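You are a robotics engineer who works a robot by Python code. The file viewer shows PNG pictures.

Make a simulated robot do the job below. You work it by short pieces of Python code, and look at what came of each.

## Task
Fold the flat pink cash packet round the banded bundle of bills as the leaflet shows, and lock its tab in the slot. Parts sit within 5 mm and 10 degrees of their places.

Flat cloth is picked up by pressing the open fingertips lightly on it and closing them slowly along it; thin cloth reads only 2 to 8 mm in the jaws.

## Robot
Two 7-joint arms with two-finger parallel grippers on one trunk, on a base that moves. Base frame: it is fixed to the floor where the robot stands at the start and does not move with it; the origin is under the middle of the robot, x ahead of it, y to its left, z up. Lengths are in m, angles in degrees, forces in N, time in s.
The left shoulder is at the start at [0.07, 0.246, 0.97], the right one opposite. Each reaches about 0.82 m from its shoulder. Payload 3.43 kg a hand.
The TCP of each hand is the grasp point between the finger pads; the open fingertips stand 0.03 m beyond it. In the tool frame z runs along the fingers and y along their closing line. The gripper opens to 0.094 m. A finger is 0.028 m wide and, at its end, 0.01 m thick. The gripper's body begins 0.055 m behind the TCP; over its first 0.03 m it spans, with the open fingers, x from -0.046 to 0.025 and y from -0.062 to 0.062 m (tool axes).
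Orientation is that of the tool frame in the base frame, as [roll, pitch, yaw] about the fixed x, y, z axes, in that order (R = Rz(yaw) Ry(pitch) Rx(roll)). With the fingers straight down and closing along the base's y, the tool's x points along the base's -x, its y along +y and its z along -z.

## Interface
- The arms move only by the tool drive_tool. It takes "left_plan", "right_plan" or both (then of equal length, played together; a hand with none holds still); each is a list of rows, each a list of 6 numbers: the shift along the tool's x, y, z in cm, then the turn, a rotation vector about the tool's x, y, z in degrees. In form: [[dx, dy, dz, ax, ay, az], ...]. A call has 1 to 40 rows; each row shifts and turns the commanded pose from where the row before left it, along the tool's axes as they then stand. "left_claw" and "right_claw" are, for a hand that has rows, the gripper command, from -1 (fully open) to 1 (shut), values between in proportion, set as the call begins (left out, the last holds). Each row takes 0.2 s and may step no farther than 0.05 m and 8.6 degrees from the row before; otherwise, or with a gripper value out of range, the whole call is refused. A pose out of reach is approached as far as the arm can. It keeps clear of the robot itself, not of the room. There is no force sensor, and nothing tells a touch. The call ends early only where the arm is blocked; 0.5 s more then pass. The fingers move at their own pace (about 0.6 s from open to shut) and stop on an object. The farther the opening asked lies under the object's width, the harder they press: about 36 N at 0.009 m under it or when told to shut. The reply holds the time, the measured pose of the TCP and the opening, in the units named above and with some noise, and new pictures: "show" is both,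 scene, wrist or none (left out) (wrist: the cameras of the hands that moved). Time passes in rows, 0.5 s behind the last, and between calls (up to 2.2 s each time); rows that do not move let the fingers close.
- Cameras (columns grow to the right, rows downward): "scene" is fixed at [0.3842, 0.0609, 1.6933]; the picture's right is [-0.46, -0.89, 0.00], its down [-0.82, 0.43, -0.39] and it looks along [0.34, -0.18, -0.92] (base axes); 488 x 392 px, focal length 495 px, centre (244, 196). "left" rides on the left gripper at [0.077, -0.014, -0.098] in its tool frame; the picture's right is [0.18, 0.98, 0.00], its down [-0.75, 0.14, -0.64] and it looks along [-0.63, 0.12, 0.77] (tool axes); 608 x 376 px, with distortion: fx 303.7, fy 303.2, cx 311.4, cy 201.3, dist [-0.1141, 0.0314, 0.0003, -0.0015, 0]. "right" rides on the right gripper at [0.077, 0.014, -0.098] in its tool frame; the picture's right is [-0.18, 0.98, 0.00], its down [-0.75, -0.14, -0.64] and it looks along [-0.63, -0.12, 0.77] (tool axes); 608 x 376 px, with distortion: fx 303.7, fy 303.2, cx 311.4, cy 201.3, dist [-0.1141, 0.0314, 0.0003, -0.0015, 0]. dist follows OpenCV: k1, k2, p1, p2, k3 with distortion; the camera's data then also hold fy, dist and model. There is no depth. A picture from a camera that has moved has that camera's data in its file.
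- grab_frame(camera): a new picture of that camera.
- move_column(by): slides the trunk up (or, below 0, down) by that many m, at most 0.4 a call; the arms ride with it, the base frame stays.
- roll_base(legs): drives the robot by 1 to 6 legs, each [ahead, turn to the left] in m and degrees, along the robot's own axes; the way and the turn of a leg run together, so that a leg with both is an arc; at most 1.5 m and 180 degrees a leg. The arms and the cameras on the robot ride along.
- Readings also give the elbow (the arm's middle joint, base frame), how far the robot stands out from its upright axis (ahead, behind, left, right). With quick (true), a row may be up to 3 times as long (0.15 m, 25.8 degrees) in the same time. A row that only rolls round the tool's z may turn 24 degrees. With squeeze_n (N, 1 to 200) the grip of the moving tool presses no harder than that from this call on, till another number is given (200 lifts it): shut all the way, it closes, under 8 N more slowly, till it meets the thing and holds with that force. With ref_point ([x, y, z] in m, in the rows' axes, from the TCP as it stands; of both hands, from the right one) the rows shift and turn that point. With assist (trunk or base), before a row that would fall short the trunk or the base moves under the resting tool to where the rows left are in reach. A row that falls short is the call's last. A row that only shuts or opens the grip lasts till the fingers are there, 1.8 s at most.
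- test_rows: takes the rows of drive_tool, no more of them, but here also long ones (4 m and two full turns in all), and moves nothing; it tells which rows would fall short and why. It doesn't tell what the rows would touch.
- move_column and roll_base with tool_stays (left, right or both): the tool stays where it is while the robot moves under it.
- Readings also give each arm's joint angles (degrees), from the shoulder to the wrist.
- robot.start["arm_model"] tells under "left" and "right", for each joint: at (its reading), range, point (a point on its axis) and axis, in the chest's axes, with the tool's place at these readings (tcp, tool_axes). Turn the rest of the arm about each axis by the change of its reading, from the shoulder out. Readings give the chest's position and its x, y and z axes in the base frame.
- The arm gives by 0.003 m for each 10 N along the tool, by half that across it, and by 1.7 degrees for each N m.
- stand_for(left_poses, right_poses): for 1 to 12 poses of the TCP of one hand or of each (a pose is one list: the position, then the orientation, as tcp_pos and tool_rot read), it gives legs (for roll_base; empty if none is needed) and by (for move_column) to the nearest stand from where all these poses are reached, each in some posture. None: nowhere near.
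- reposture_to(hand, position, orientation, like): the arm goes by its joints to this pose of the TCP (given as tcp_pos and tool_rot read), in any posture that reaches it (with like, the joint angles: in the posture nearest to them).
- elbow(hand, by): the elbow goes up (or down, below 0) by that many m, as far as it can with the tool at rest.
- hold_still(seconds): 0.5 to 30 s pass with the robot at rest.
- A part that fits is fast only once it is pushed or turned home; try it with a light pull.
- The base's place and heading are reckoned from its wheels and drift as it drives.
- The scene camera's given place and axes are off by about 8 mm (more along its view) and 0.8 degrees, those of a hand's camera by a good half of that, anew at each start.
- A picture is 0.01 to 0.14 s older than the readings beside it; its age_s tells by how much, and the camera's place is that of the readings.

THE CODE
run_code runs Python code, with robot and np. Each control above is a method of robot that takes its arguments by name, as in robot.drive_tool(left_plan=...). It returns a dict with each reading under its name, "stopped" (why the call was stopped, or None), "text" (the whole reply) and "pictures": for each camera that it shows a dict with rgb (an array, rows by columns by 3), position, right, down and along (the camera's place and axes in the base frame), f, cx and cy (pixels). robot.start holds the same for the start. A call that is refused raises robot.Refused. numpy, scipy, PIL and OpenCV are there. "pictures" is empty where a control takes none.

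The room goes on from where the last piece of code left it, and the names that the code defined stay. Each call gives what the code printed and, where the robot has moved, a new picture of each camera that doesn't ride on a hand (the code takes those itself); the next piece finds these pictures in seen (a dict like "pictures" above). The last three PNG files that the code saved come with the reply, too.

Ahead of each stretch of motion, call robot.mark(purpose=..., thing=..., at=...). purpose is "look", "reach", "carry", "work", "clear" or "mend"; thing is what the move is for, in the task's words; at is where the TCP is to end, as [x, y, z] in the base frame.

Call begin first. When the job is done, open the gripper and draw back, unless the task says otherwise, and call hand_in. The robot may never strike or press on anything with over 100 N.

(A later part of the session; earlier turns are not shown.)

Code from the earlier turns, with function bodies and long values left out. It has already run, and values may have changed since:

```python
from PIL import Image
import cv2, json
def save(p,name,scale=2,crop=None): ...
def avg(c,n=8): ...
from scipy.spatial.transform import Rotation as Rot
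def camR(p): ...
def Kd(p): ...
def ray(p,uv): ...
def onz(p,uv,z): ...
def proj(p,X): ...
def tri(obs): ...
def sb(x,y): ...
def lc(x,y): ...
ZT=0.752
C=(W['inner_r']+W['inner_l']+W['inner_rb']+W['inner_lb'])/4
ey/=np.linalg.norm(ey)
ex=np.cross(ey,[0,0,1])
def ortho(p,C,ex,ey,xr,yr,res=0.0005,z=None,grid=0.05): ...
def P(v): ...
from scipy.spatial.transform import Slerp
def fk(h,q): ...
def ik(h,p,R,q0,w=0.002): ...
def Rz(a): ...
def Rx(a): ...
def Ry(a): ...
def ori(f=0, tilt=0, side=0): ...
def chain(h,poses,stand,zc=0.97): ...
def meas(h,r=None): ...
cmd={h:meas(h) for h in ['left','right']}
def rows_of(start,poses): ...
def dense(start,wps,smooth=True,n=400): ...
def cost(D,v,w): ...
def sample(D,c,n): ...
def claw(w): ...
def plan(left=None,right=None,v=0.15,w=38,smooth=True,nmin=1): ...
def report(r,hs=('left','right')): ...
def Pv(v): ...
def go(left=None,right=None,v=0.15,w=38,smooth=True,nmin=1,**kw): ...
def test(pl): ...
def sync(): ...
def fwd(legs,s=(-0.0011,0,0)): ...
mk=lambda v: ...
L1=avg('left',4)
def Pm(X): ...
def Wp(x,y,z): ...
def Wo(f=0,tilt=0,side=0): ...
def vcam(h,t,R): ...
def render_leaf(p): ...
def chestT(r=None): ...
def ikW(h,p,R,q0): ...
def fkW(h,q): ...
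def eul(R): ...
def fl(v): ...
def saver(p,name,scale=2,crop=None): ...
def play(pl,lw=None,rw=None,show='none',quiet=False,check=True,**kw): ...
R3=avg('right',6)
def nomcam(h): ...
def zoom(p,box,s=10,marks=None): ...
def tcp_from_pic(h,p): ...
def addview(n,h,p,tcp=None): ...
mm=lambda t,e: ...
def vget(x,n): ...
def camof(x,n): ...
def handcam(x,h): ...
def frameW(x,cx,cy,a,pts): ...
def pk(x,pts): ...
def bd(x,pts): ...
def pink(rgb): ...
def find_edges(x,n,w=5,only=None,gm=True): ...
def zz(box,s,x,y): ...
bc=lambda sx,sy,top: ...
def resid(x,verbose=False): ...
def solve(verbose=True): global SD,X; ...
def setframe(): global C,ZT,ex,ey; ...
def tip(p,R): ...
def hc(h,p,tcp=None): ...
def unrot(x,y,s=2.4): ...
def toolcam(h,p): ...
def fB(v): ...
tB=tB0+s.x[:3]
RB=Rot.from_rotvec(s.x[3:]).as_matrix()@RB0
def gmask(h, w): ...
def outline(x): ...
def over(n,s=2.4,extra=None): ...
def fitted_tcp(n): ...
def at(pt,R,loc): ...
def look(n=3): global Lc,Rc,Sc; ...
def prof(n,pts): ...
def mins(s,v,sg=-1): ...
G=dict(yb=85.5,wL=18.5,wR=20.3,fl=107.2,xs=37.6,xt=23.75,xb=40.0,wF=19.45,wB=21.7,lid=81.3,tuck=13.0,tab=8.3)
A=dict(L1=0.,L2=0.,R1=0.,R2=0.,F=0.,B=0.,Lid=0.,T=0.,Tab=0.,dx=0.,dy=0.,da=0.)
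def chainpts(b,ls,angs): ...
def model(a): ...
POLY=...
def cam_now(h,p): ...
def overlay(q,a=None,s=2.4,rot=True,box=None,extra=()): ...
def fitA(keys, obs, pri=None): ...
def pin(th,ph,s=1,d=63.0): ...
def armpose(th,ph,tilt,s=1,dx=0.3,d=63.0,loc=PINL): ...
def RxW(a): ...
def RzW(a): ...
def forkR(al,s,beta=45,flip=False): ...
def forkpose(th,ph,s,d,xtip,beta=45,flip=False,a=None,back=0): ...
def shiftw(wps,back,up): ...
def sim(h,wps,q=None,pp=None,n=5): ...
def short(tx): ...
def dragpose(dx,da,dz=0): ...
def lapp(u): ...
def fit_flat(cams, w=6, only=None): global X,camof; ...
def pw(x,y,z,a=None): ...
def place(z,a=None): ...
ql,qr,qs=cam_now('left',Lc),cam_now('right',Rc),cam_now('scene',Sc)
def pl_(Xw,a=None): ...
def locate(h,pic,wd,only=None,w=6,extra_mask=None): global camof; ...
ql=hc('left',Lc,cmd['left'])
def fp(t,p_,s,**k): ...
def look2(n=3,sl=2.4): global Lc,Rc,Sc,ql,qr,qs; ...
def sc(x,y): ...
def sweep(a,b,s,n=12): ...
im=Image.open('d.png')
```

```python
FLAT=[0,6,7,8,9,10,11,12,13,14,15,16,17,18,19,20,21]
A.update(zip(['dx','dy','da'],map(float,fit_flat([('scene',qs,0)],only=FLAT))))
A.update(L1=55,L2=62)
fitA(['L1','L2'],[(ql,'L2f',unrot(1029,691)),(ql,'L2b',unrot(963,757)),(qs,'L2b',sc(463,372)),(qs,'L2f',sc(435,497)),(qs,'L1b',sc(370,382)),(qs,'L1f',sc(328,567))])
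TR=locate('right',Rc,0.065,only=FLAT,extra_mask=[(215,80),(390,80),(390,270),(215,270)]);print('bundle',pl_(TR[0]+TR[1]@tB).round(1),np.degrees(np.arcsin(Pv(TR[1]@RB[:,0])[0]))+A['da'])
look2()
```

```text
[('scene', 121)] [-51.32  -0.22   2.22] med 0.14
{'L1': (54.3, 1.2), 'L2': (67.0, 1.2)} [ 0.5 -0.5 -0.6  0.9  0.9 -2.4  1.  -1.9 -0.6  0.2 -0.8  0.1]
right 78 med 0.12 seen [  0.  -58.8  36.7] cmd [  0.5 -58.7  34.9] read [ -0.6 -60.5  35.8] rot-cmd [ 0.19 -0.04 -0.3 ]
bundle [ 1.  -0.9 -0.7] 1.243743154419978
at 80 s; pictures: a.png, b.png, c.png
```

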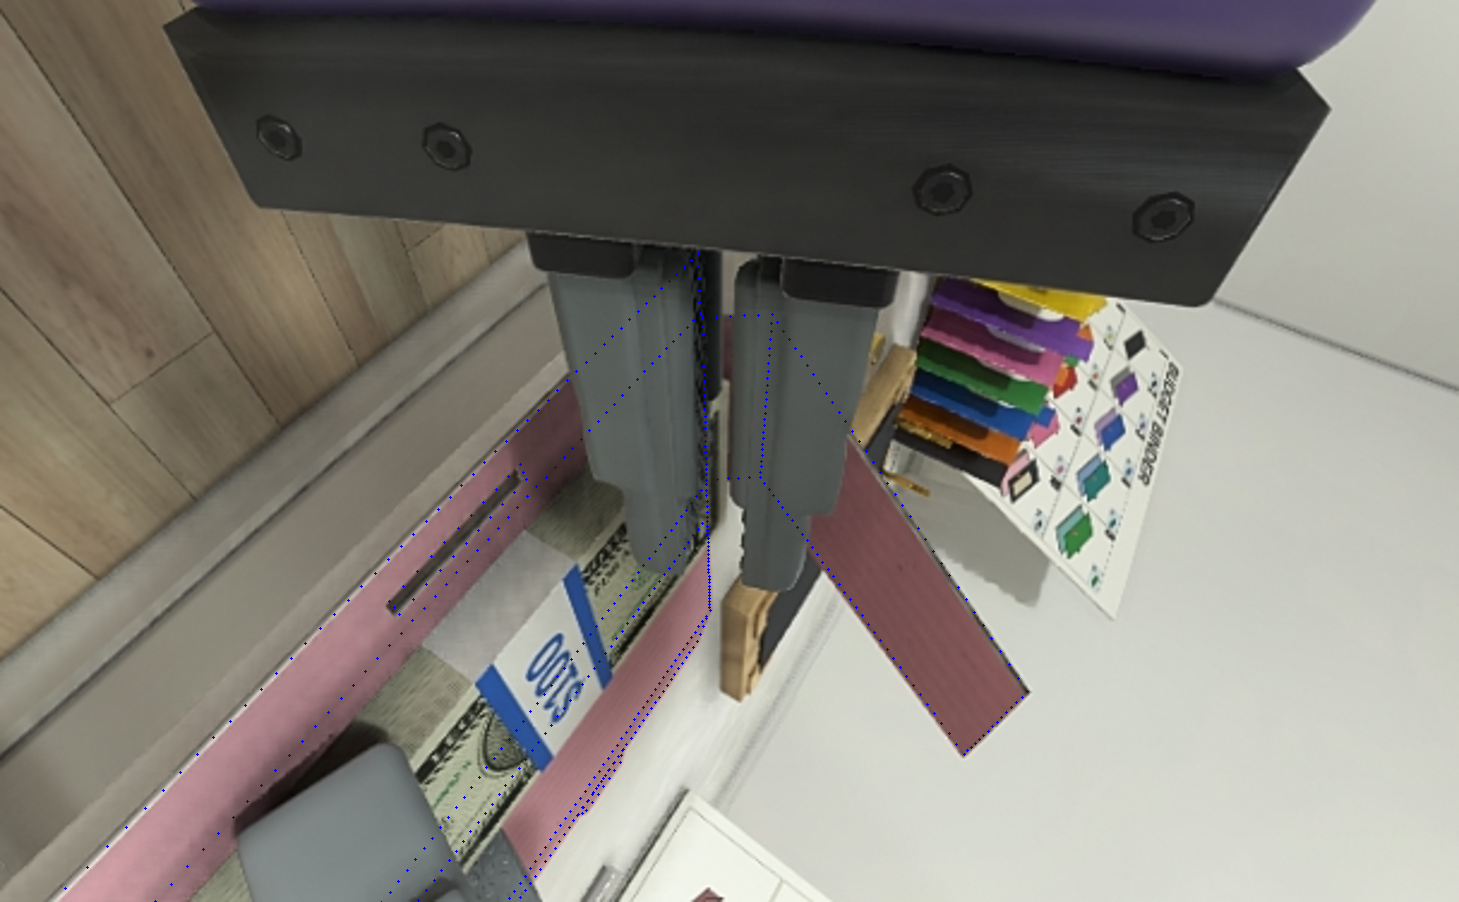

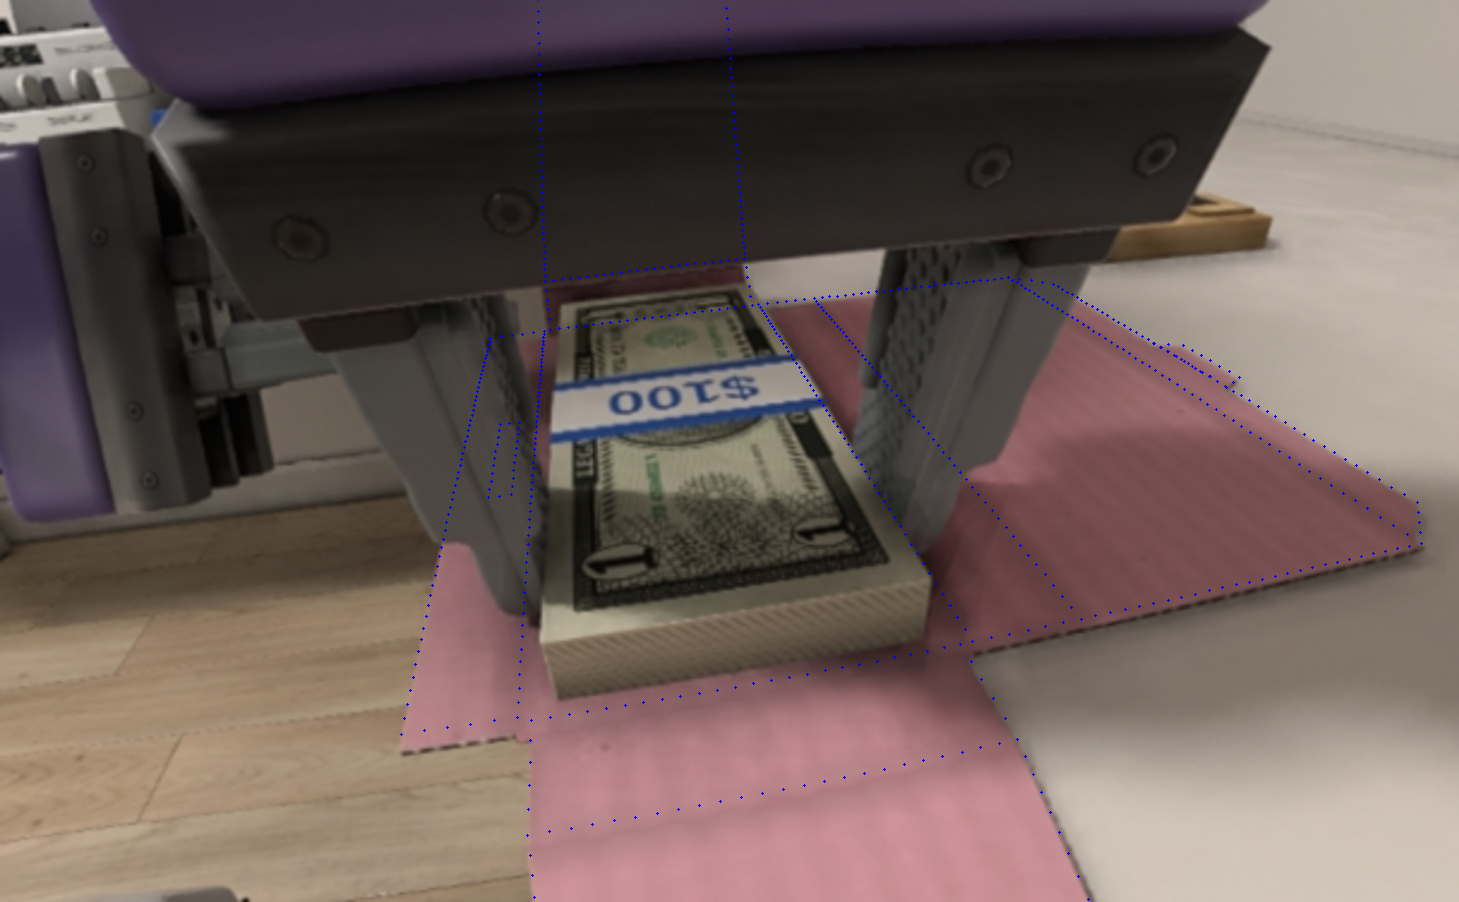

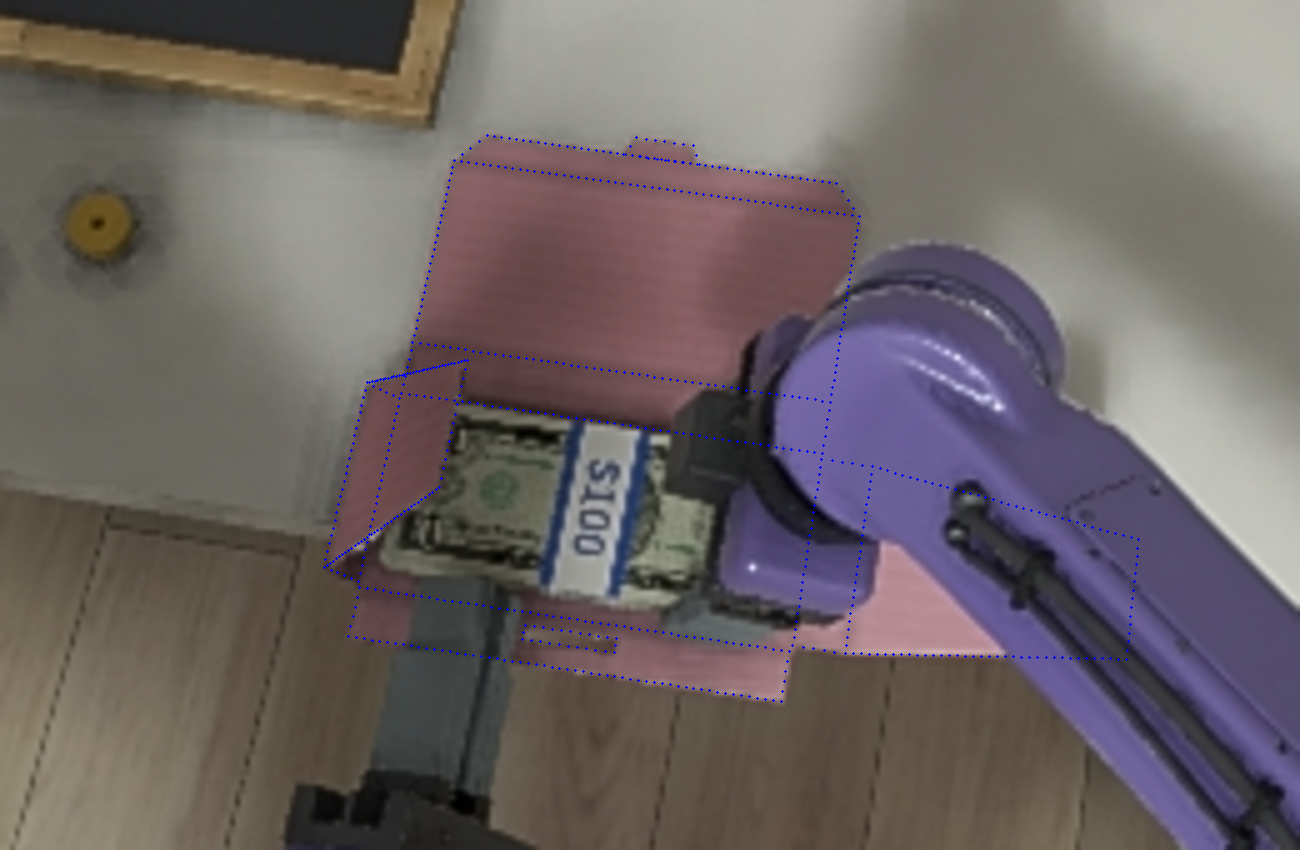

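```python
A.update(L1=56,L2=65.5)
tc=toolcam('left',L1)
ys=np.arange(0.040,0.080,0.0001);zs=np.arange(-0.06,0.036,0.0001)
ims=[]
for sgn,h,pic in ((-1,'left',L1),(1,'right',R3)):
    tc=toolcam(h,pic)
    Pp=np.stack(np.meshgrid([0.0137],sgn*ys,zs,indexing='ij'),-1)[0].transpose(1,0,2)
    uv=proj(tc,Pp.reshape(-1,3)).reshape(len(zs),len(ys),2).astype(np.float32)
    im=cv2.remap(pic['rgb'],uv[...,0],uv[...,1],cv2.INTER_CUBIC)
    for z in np.arange(-0.05,0.031,0.005):
        for y in np.arange(0.047,0.073,0.005): cv2.drawMarker(im,(int((y-ys[0])/1e-4),int((z-zs[0])/1e-4)),(255,0,0),cv2.MARKER_CROSS,5,1)
    ims.append(im)
Image.fromarray(np.hstack(ims)).save('a.png')
```

```text
at 80 s; pictures: a.png
```

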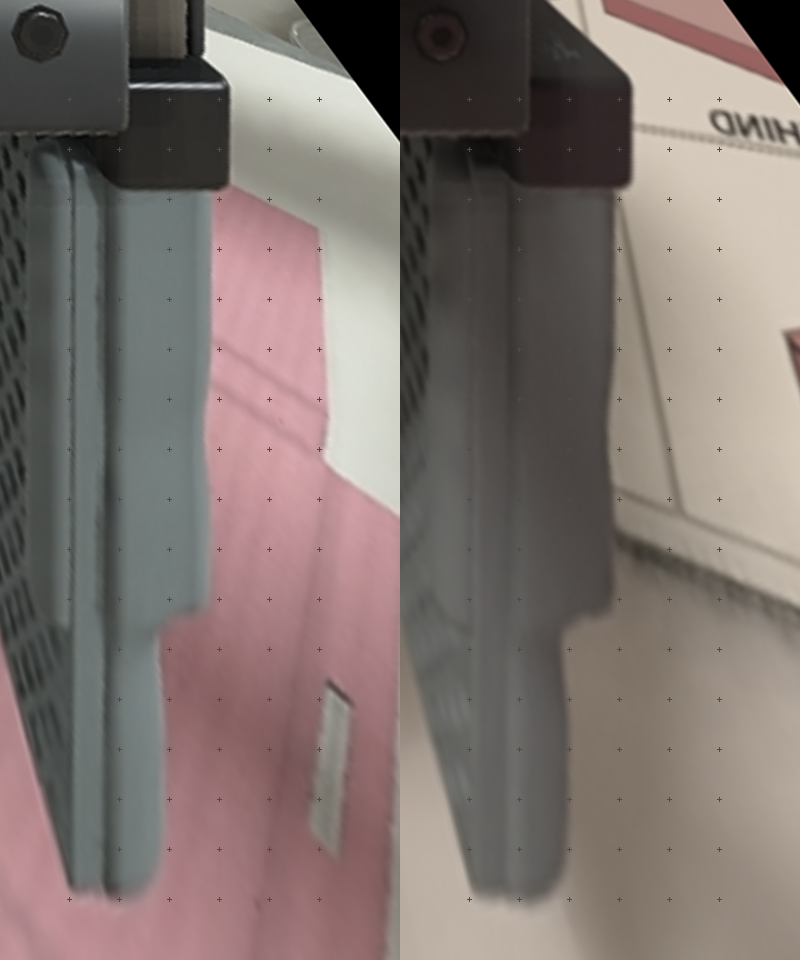

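```python
def hand_boxes(h,w):
    w=w*1000;cy=-14 if h=='left' else 14;B={}
    for s,n in ((1,'+'),(-1,'-')):
        lo,hi=sorted([s*w/2,s*(w/2+9.7)]);B['tip'+n]=([-14,lo,3],[14,hi,30])
        lo,hi=sorted([s*w/2,s*(w/2+15)]);B['fin'+n]=([-14.5,lo,-55],[14.5,hi,3])
    B['body']=([-25,-62,-110],[25,62,-55]);B['motor']=([-48,-22,-110],[-25,22,-55]);B['wrist']=([-45,-45,-235],[45,45,-110]);B['cam']=([25,cy-20,-135],[100,cy+20,-85])
    return {k:(np.array(a,float),np.array(b,float)) for k,(a,b) in B.items()}
def box_pts(lo,hi,step=6):
    g=np.stack(np.meshgrid(*[np.linspace(a,b,max(2,int((b-a)/step)+1)) for a,b in zip(lo,hi)]),-1).reshape(-1,3)
    return g[((g==lo)|(g==hi)).any(1)]
def sdf(Q,lo,hi):
    d=np.maximum(lo-Q,Q-hi);return np.linalg.norm(np.maximum(d,0),axis=1)+np.minimum(d.max(1),0)
PN=['wallL','wallR','flapL','flapR','front','slot','back','lid','tuck','tab']
def world_pts(a=None):
    a=a or A;M=model(a);O={}
    for n,pl in zip(PN,POLY):
        if n=='slot': continue
        c=[M[k] for k in pl];nu=max(2,int(np.linalg.norm(c[1]-c[0])/0.002)+1);nv=max(2,int(np.linalg.norm(c[3]-c[0])/0.002)+1)
        u,v=np.meshgrid(np.linspace(0,1,nu),np.linspace(0,1,nv));u=u.reshape(-1,1);v=v.reshape(-1,1)
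        O[n]=(1-v)*((1-u)*c[0]+u*c[1])+v*((1-u)*c[3]+u*c[2])
    f=lambda lo,hi,st:np.array([Wp(*p) for p in box_pts(np.array(lo,float),np.array(hi,float),st)])
    O['bundle']=np.array([pw(*p,a) for p in box_pts(np.array([-33,-78,0.8]),np.array([33,78,14.8]),3)])
    return O
FIX={k:np.array([Wp(*p) for p in box_pts(np.array(lo,float),np.array(hi,float),6)]) for k,(lo,hi) in dict(nuts=([-15,205,0],[45,300,12]),board=([88,100,0],[232,320,16]),posts=([135,280,0],[210,305,40]),rack=([-30,345,0],[290,420,130]),bracket=([215,-110,0],[260,-5,10])).items()}
def clear(h,pose,w,O,other=None,skip=()):
    p,R=pose;B=hand_boxes(h,w);res={}
    O=dict(O,**FIX)
    if other:
        oh,(op,oR),ow=other;O['other']=np.concatenate([op+box_pts(lo,hi,8)@oR.T/1000 for lo,hi in hand_boxes(oh,ow).values()])
    for n,Q in O.items():
        if n in skip: continue
        Ql=(Q-p)@R*1000;res[n]=min((sdf(Ql,lo,hi).min(),k) for k,(lo,hi) in B.items())
    best=(1e9,'')
    for k,(lo,hi) in B.items():
        Q=p+box_pts(lo,hi,6)@R.T/1000;x=(Q-C)@ex*1000;y=(Q-C)@ey*1000;z=(Q[:,2]-ZT)*1000
        d=sdf(np.c_[x+68.3+0.0255*y,y,z],np.array([0,-385,-30]),np.array([600,600,0])).min();best=min(best,(d,k))
    res['table']=best
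    return res
def check(h,poses,w,a=None,other=None,skip=(),top=3,every=1):
    O=world_pts(a)
    for i,ps in list(enumerate(poses))[::every]:
        r_=clear(h,ps,w,O,other,skip);s=sorted(r_.items(),key=lambda t:t[1][0])[:top]
        print(i,pl_(ps[0]+ps[1][:,2]*0.03).round(),[(n,k,round(float(d),1)) for n,(d,k) in s])
def Lo(f,tilt=0,side=0): return RzW(A['da'])@Wo(f,tilt,side)
def pushL(th,ph,tilt=10,d=54.5,off=0.4,x=0):
    o=chainpts(G['yb'],[G['wL'],d],[th,ph])[-1];al=np.radians(th+ph);o=o+off*np.array([np.sin(al),-np.cos(al)])
    return at(pw(x,o[0],o[1]),Lo(-90,tilt),(-14,0,30))
start=pushL(56,65.5,20,off=8,x=0)
sl=Slerp([0,1],Rot.from_matrix([cmd['left'][1],start[1]]));print(np.degrees(Rot.from_matrix(cmd['left'][1].T@start[1]).magnitude()))
wps=[tip(pw(-50,55,55),sl(0.25).as_matrix()),tip(pw(-50,90,72),sl(0.55).as_matrix()),tip(pw(-25,100,72),sl(0.82).as_matrix()),start]
pl=plan(left=wps,v=0.15,w=38);test(pl)
check('left',pl['left'],0.005,other=('right',cmd['right'],0.065),every=2)
print(sim('left',pl['left'][::3],n=2)[0].round())
```

```text
179.04833986489055
every row is in reach
0 [-42.  35.  42.] [('bundle', 'tip+', 14.3), ('front', 'fin+', 22.5), ('flapL', 'tip-', 23.5)]
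2 [-44.  41.  47.] [('bundle', 'tip+', 19.4), ('flapL', 'tip-', 20.5), ('front', 'tip+', 28.4)]
4 [-47.  48.  51.] [('flapL', 'tip-', 19.6), ('bundle', 'tip+', 25.5), ('front', 'tip+', 32.6)]
6 [-50.  55.  55.] [('flapL', 'tip-', 16.3), ('bundle', 'tip+', 31.7), ('front', 'tip+', 37.0)]
8 [-53.  65.  61.] [('flapL', 'tip+', 14.9), ('other', 'body', 32.2), ('bundle', 'tip+', 39.0)]
10 [-54.  76.  67.] [('flapL', 'tip+', 11.3), ('other', 'body', 37.9), ('bundle', 'tip+', 45.5)]
12 [-52.  86.  71.] [('flapL', 'tip+', 18.3), ('other', 'body', 42.6), ('bundle', 'tip+', 50.0)]
14 [-48.  92.  72.] [('flapL', 'tip+', 18.6), ('other', 'body', 44.4), ('bundle', 'tip+', 51.0)]
16 [-41.  96.  72.] [('flapL', 'tip+', 14.6), ('bundle', 'tip+', 51.9), ('wallL', 'tip+', 52.7)]
18 [-32.  99.  72.] [('flapL', 'tip+', 15.2), ('wallL', 'tip-', 53.5), ('bundle', 'tip+', 54.7)]
20 [-24. 100.  72.] [('flapL', 'tip+', 18.1), ('wallL', 'tip-', 54.9), ('bundle', 'tip-', 57.2)]
22 [-13.  96.  68.] [('flapL', 'tip+', 15.4), ('wallL', 'tip-', 51.6), ('bundle', 'tip-', 55.4)]
24 [-2. 89. 63.] [('flapL', 'tip+', 9.4), ('wallL', 'tip-', 43.1), ('bundle', 'tip-', 49.1)]
[[ 122.   -6.   34.  124. -110. -125.  -45.]
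 [ 122.   -3.   42.  122.  -95. -124.  -39.]
 [ 124.    1.   49.  118.  -81. -120.  -33.]
 [ 126.    8.   54.  114.  -70. -115.  -30.]
 [ 126.   16.   58.  110.  -61. -110.  -28.]
 [ 125.   23.   60.  104.  -53. -105.  -27.]
 [ 122.   30.   63.   98.  -46.  -99.  -26.]
 [ 118.   36.   65.   93.  -40.  -92.  -24.]
 [ 113.   40.   67.   89.  -35.  -83.  -23.]]
at 80 s; pictures: scene
```

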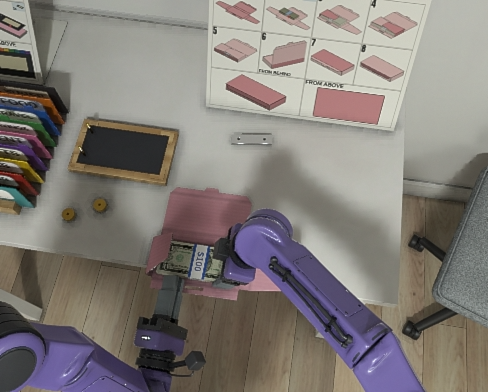

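```python
start=pushL(56,65.5,20,off=8,x=7)
wps[-1]=start
push=[pushL(56+34*u,65.5+26.5*u,20-10*u,x=7) for u in np.linspace(0,1,9)]
print(pl_(push[-1][0]+push[-1][1]@[0.014,0,0.03]))
push=push[:-2]+[at(pw(7,58.6,20.5),Lo(-90,10),(14,0,30))]
robot.mark(purpose='work',thing='left flap of the cash packet',at=fl(push[-1][0]))
r=go(left=wps,v=0.15,w=38,quiet=True)
r=go(left=push,v=0.05,smooth=False)
A.update(L1=88,L2=89);look2()
```

```text
[ 7.     58.5939 12.6356]
t 87.7 stopped None
  left P [-45.5  49.8  52.3] err mm [ 0.8 -0.2 -0.1] deg [ 0.3 -0.1 -0.1] w 0.0096 q [110.4, 26.8, 64.6, 81.5, -39.2, -83.0, -15.6]
at 88 s; pictures: scene, a.png, b.png, c.png
```

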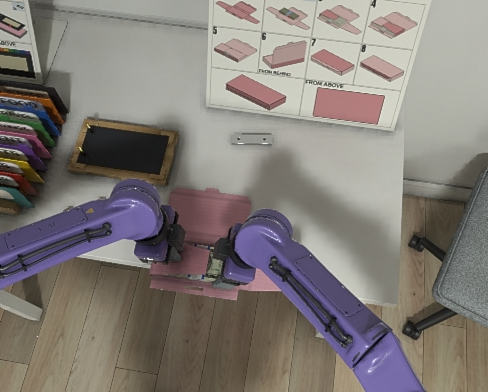

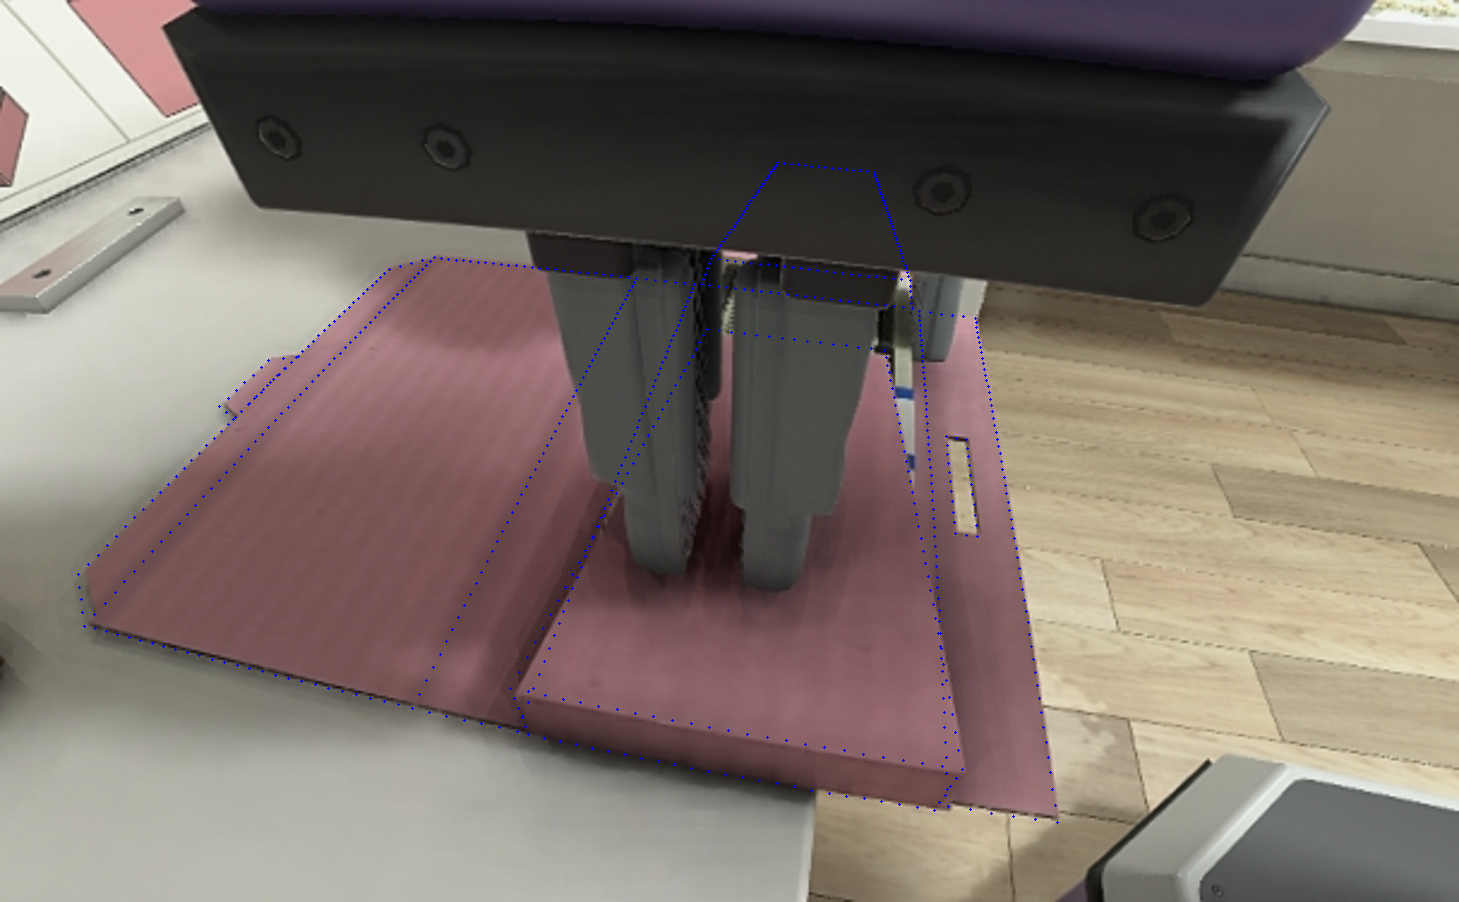

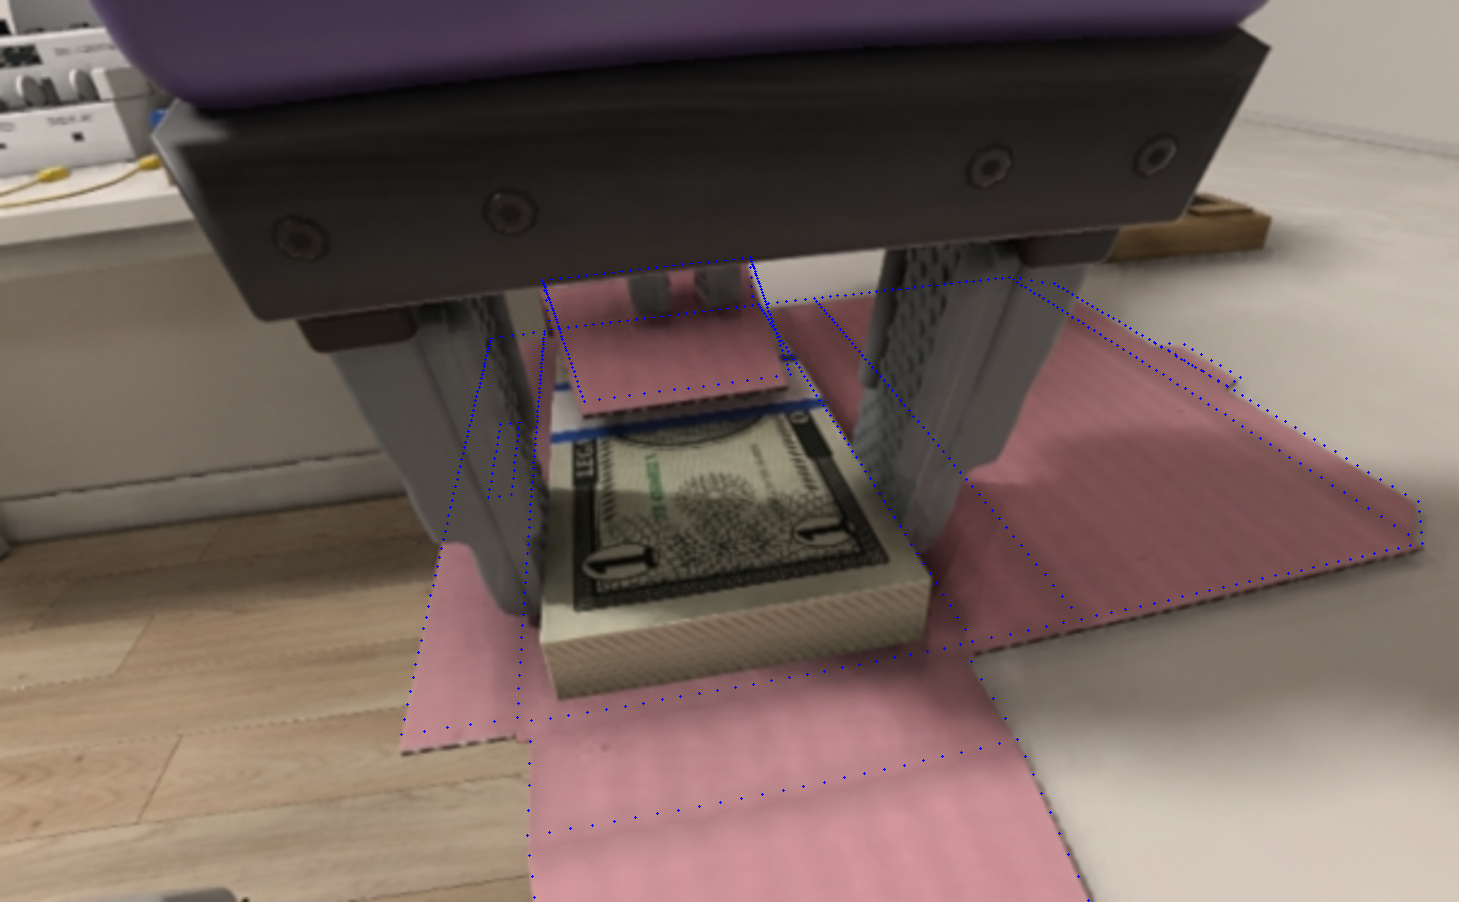

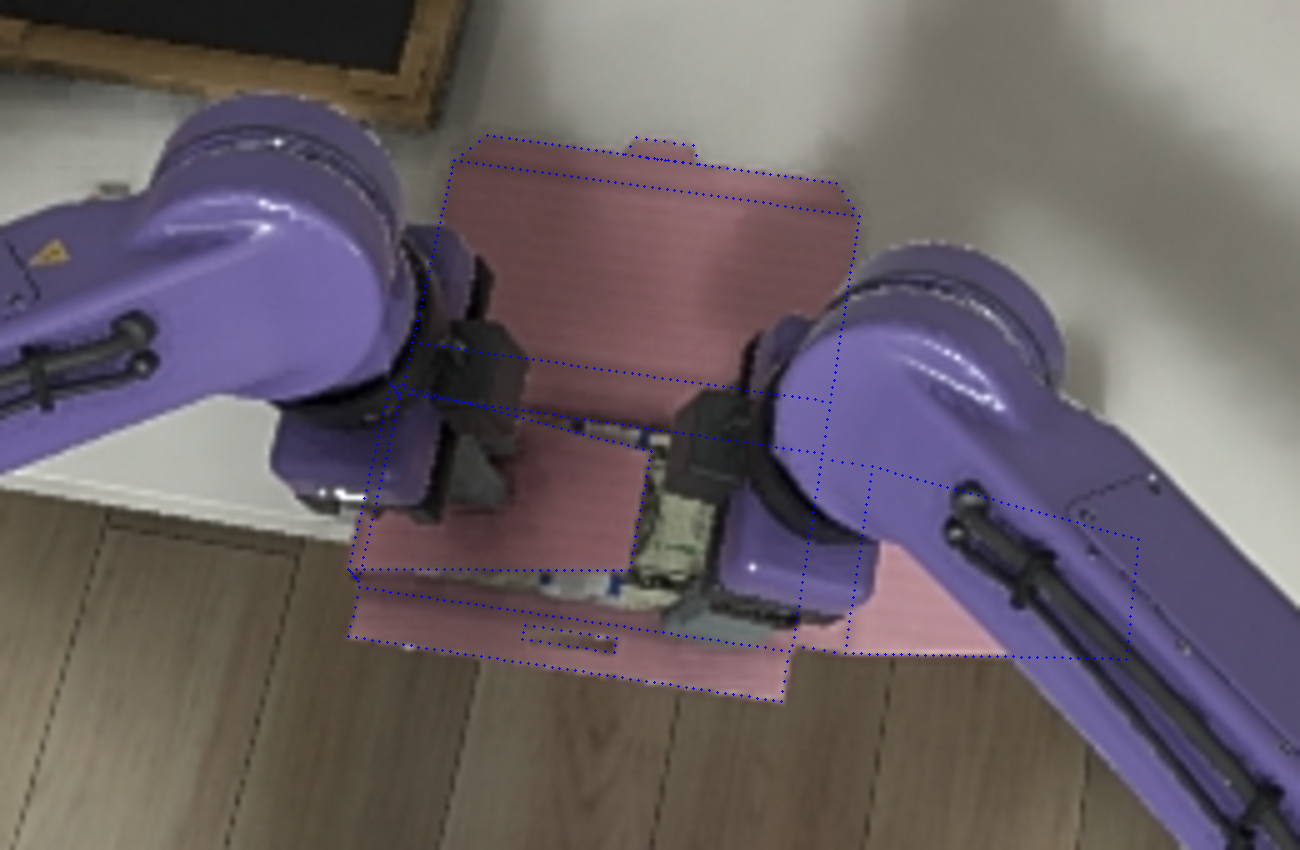

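```python
holdL=at(pw(7,58.6,16.3),Lo(-90,10),(14,0,30))
A.update(L1=89,L2=93)
DF=50;XT=-21.7
f0=fp(0,0,-1,back=30,dz=0.3)
pR=cmd['right'][0];sl=Slerp([0,1],Rot.from_matrix([cmd['right'][1],f0[1]]))
wps=[(pR+[0,0,0.022],sl(0.02).as_matrix()),(pw(-35,-95,85),sl(0.3).as_matrix()),(pw(-85,-140,50),sl(0.72).as_matrix()),f0]
pl=plan(right=wps,v=0.15,w=38);test(pl)
check('right',pl['right'][:4],0.078,other=('left',holdL,0.0096))
check('right',pl['right'][4:],0.06,other=('left',holdL,0.0096),every=2)
robot.mark(purpose='work',thing='left flap of the cash packet',at=fl(holdL[0]))
r=go(left=[holdL],v=0.03)
```

```text
every row is in reach
0 [  1. -48.  17.] [('bundle', 'tip+', 5.0), ('front', 'tip+', 10.8), ('back', 'tip-', 11.9)]
1 [  2. -49.  33.] [('bundle', 'tip+', 11.5), ('front', 'tip+', 24.5), ('flapL', 'tip+', 27.4)]
2 [ -2. -58.  45.] [('bundle', 'tip+', 19.5), ('front', 'tip+', 30.7), ('wallR', 'tip+', 36.1)]
3 [-11. -72.  54.] [('bundle', 'tip+', 27.3), ('front', 'tip+', 34.2), ('wallR', 'tip+', 38.4)]
0 [-20. -85.  59.] [('bundle', 'tip+', 34.3), ('front', 'tip+', 39.5), ('wallR', 'tip+', 41.6)]
2 [ -36. -107.   57.] [('front', 'tip+', 35.4), ('bundle', 'tip+', 39.4), ('flapR', 'tip+', 40.6)]
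4 [ -53. -127.   47.] [('front', 'tip+', 35.1), ('flapR', 'tip+', 41.0), ('wallR', 'tip+', 41.6)]
6 [ -58. -139.   34.] [('flapR', 'tip+', 34.7), ('wallR', 'tip+', 37.4), ('front', 'tip+', 41.0)]
8 [ -55. -150.   15.] [('flapR', 'tip+', 29.3), ('table', 'tip+', 39.3), ('wallR', 'tip+', 39.5)]
10 [ -52. -156.    1.] [('table', 'tip+', 32.5), ('flapR', 'tip+', 35.0), ('wallR', 'tip+', 48.8)]
t 88.4 stopped None
  left P [-46.1  49.7  50.3] err mm [ 0.2 -0.3  2.1] deg [ 0.2 -0.3 -0.2] w 0.0096 q [110.3, 26.8, 64.4, 81.7, -39.5, -82.5, -15.7]
at 88 s; pictures: scene
```

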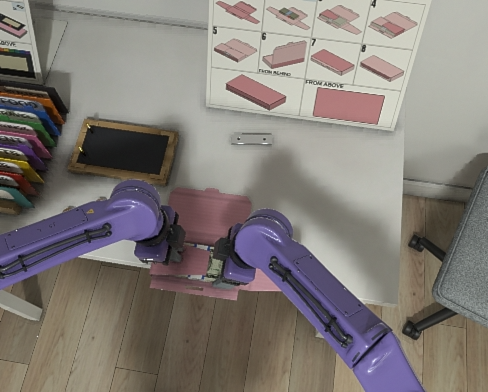

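```python
robot.mark(purpose='reach',thing='right flap of the cash packet',at=fl(fp(0,0,-1)[0]))
r=play({'right':[(pR+[0,0,0.001],cmd['right'][1]),(pR+[0,0,0.002],cmd['right'][1])]+pl['right'][:3]},rw=0.078,quiet=True)
r=play({'right':pl['right'][3:]},rw=0.014)
look2()
print(fit_flat([('scene',qs,0)],only=FLAT))
qc=hc('right',Rc,cmd['right'])
Image.fromarray(np.hstack([overlay(qc,s=4,box=(220,0,420,290)),np.array(Image.fromarray(Rc['rgb']).crop((220,0,420,290)).resize((800,1160),Image.BICUBIC))[::-1,::-1]])).save('b.png')
```

```text
t 93.2 stopped None
  right P [-127.4 -161.     0.9] err mm [-0.4 -1.9  0.1] deg [-0.1 -0.5  0.3] w 0.0136 q [99.5, 28.0, 37.1, 125.5, -158.2, -120.1, 84.7]
[('scene', 195)] [-51.62  -0.66   2.56] med 0.1
[-51.6235  -0.6625   2.5616]
at 93 s; pictures: scene, a.png, c.png, b.png
```

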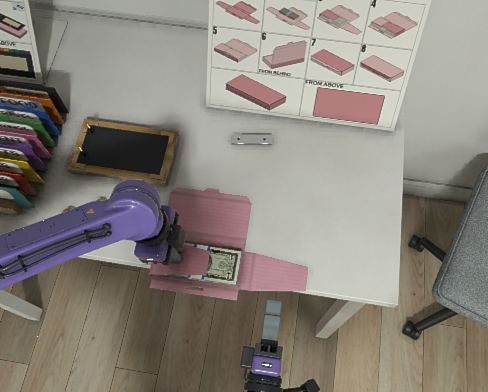

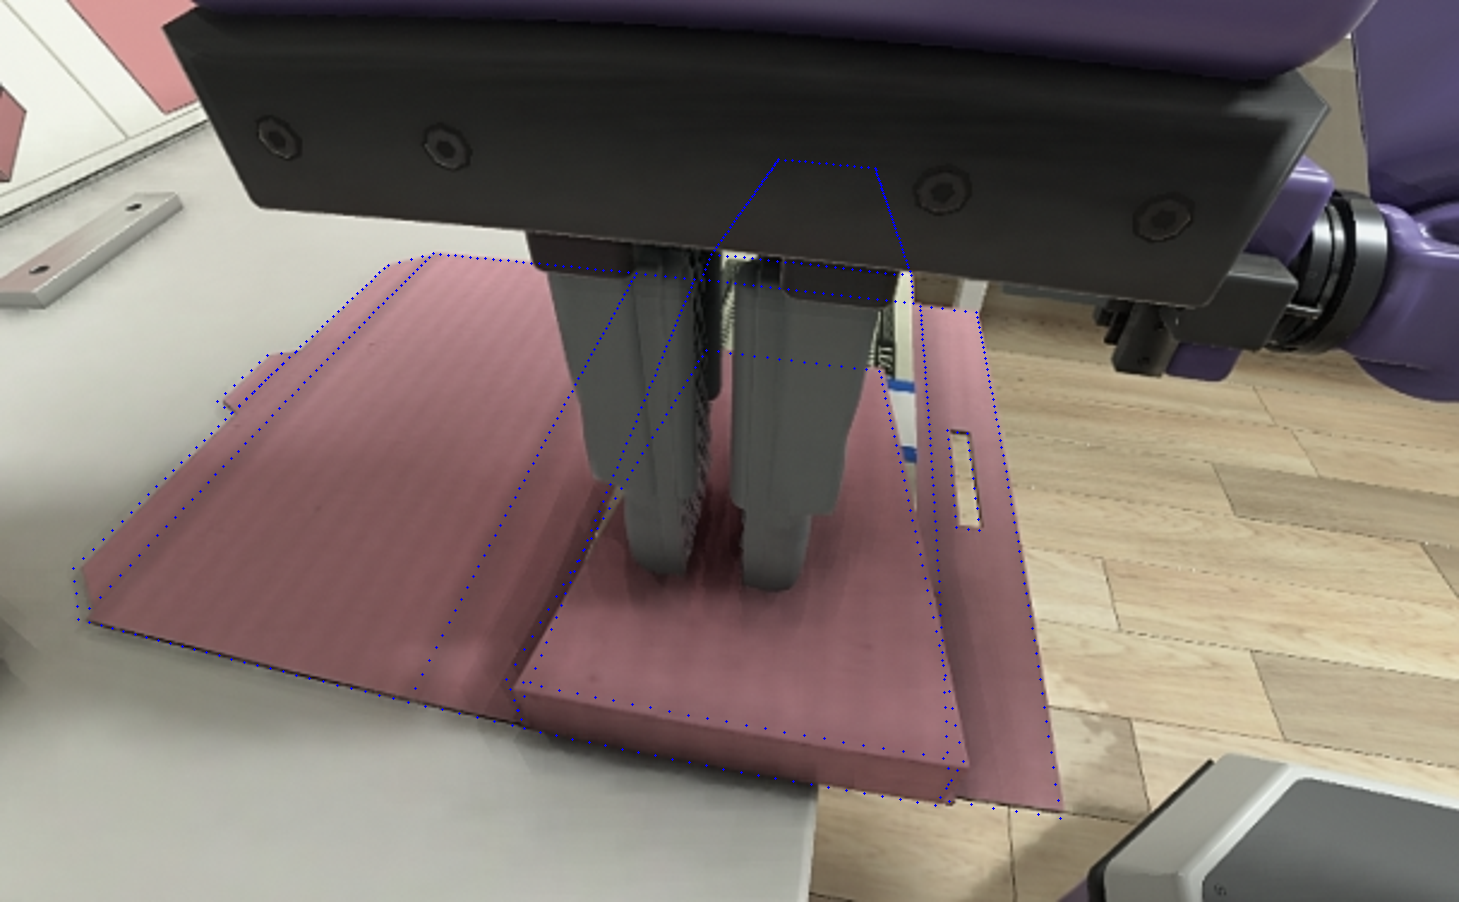

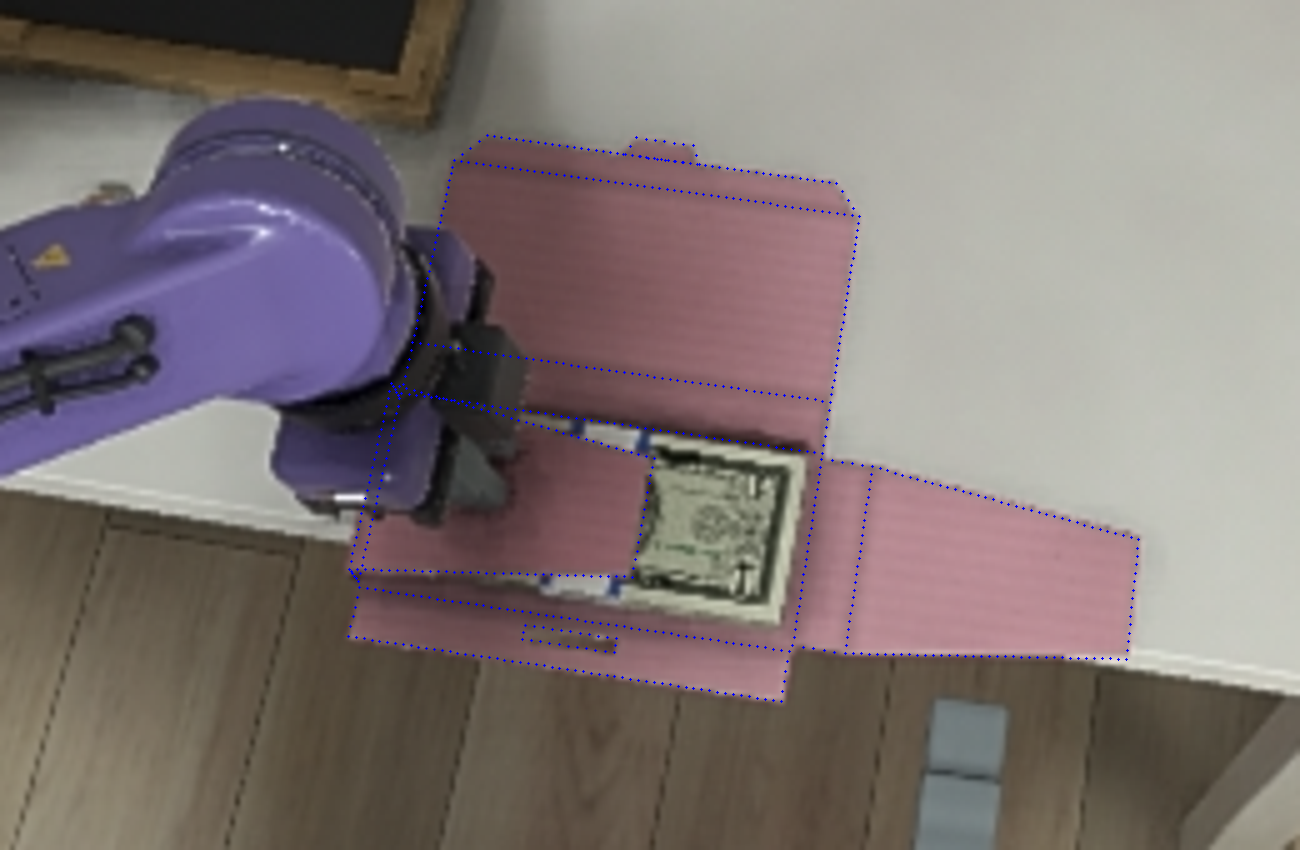

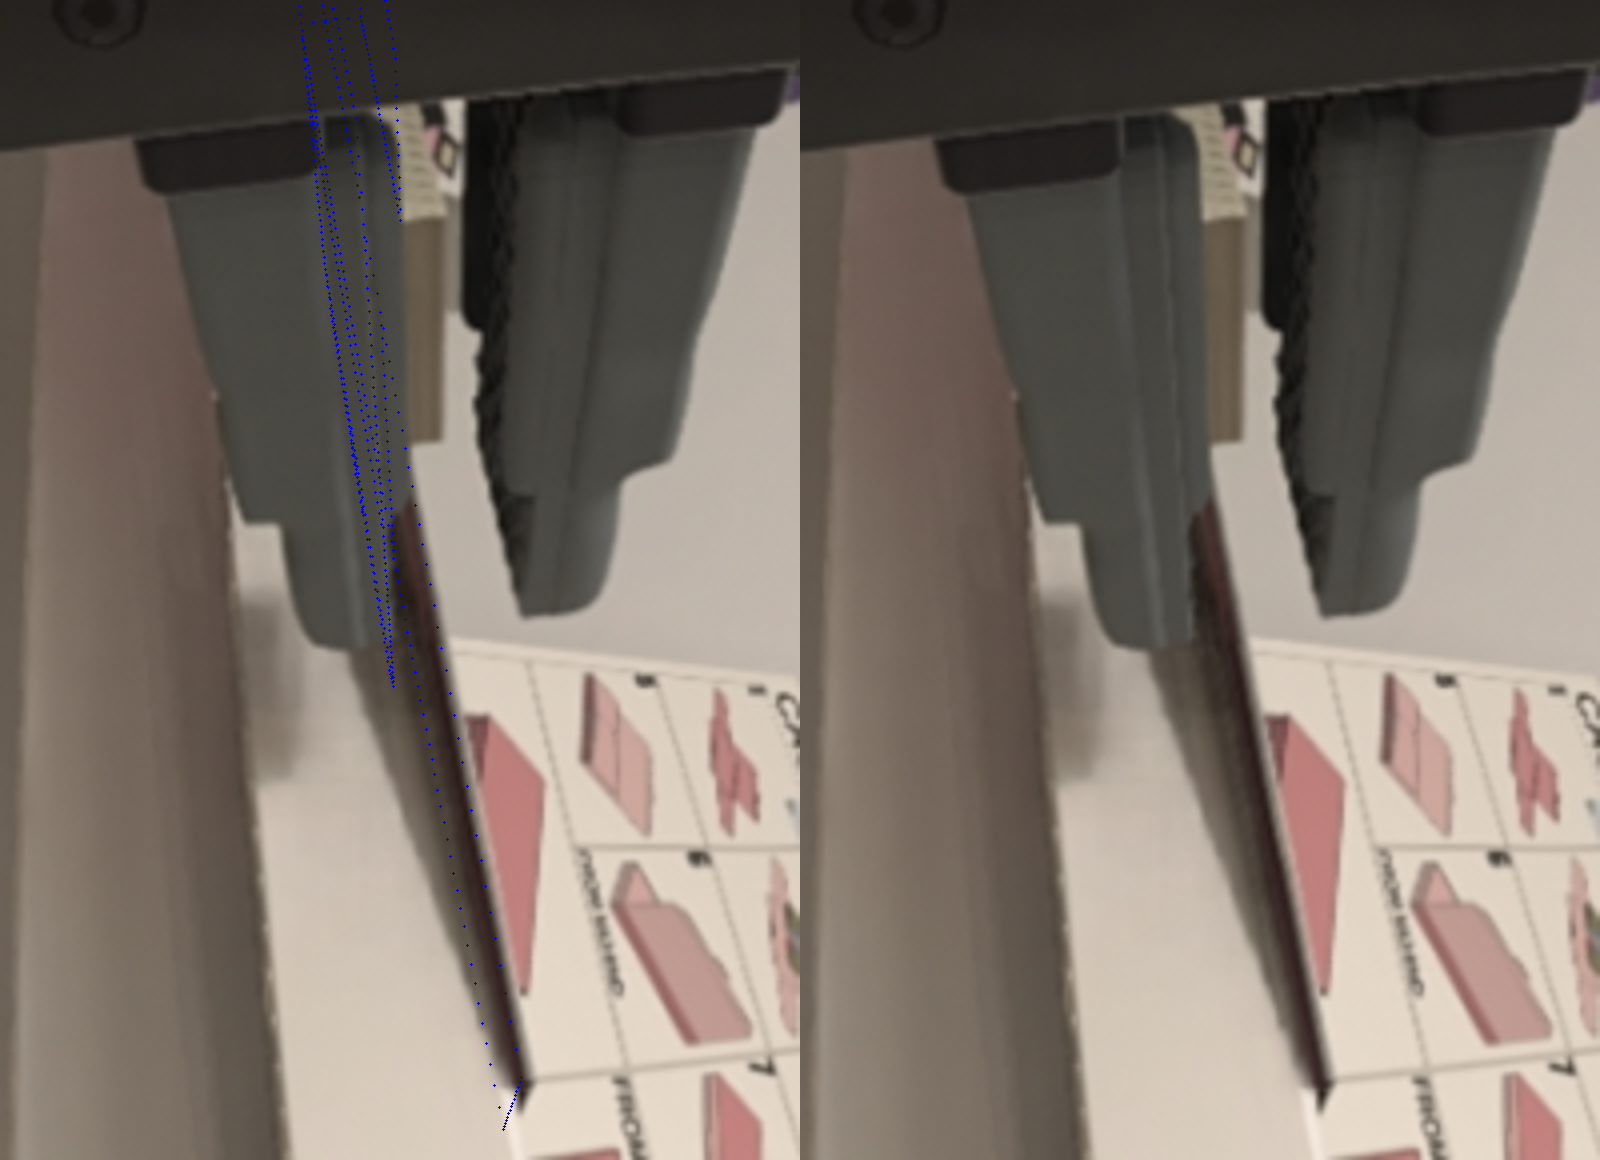

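```python
A.update(dx=-51.6,dy=-0.6,da=2.5,L1=85,L2=97)
XT=-22.0
roll=[fp(t,t,-1) for t in np.linspace(0,85,30)[1:]]
keep=dict(A)
for t in (20,45,65,85):
    A.update(R1=t,R2=t);check('right',[fp(t,t,-1)],0.001,other=('left',cmd['left'],0.0096),skip=('flapR',));print('   L:',{k:round(v[0],1) for k,v in clear('left',cmd['left'],0.0096,world_pts()).items() if k=='flapR'})
A.update(keep)
r=go(right=[fp(0,0,-1,back=16,dz=0.4),fp(0,0,-1,dz=0.4)],v=0.05,rw=0.008,squeeze_n=200)
r=go(right=[cmd['right']],rw=0.0,squeeze_n=8,quiet=True)
robot.mark(purpose='work',thing='right flap of the cash packet',at=fl(roll[-1][0]))
pl=plan(right=roll,v=0.08,w=34,smooth=False);print(len(pl['right']))
r=play(pl)
A.update(R1=85,R2=85);look2()
```

```text
0 [ -22. -143.   40.] [('table', 'tip+', 22.9), ('wallR', 'tip+', 36.0), ('front', 'motor', 52.4)]
   L: {'flapR': np.float64(136.6)}
0 [ -22. -100.   65.] [('wallR', 'tip+', 36.0), ('bundle', 'tip-', 37.9), ('front', 'fin-', 49.9)]
   L: {'flapR': np.float64(112.4)}
0 [-22. -62.  57.] [('bundle', 'tip-', 25.1), ('front', 'fin-', 35.6), ('wallR', 'tip+', 36.0)]
   L: {'flapR': np.float64(39.0)}
0 [-22. -38.  29.] [('bundle', 'tip-', 2.3), ('flapL', 'tip-', 7.0), ('front', 'fin-', 11.1)]
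   L: {'flapR': np.float64(15.9)}
t 94.5 stopped None
  right P [ -97.6 -159.5    0.4] err mm [-0.8 -1.  -0.5] deg [-0.2 -0.3  0. ] w 0.0074 q [105.4, 19.8, 31.6, 120.4, -153.1, -115.6, 91.2]
27
t 100.9 stopped None
  right P [-103.4  -41.5   28.4] err mm [-1.5 -0.6 -1. ] deg [ 0.1 -0.3 -0.1] w 0.0012 q [116.1, -10.4, 35.5, 113.2, -122.4, -115.6, -68.9]
at 101 s; pictures: scene, a.png, b.png, c.png
```

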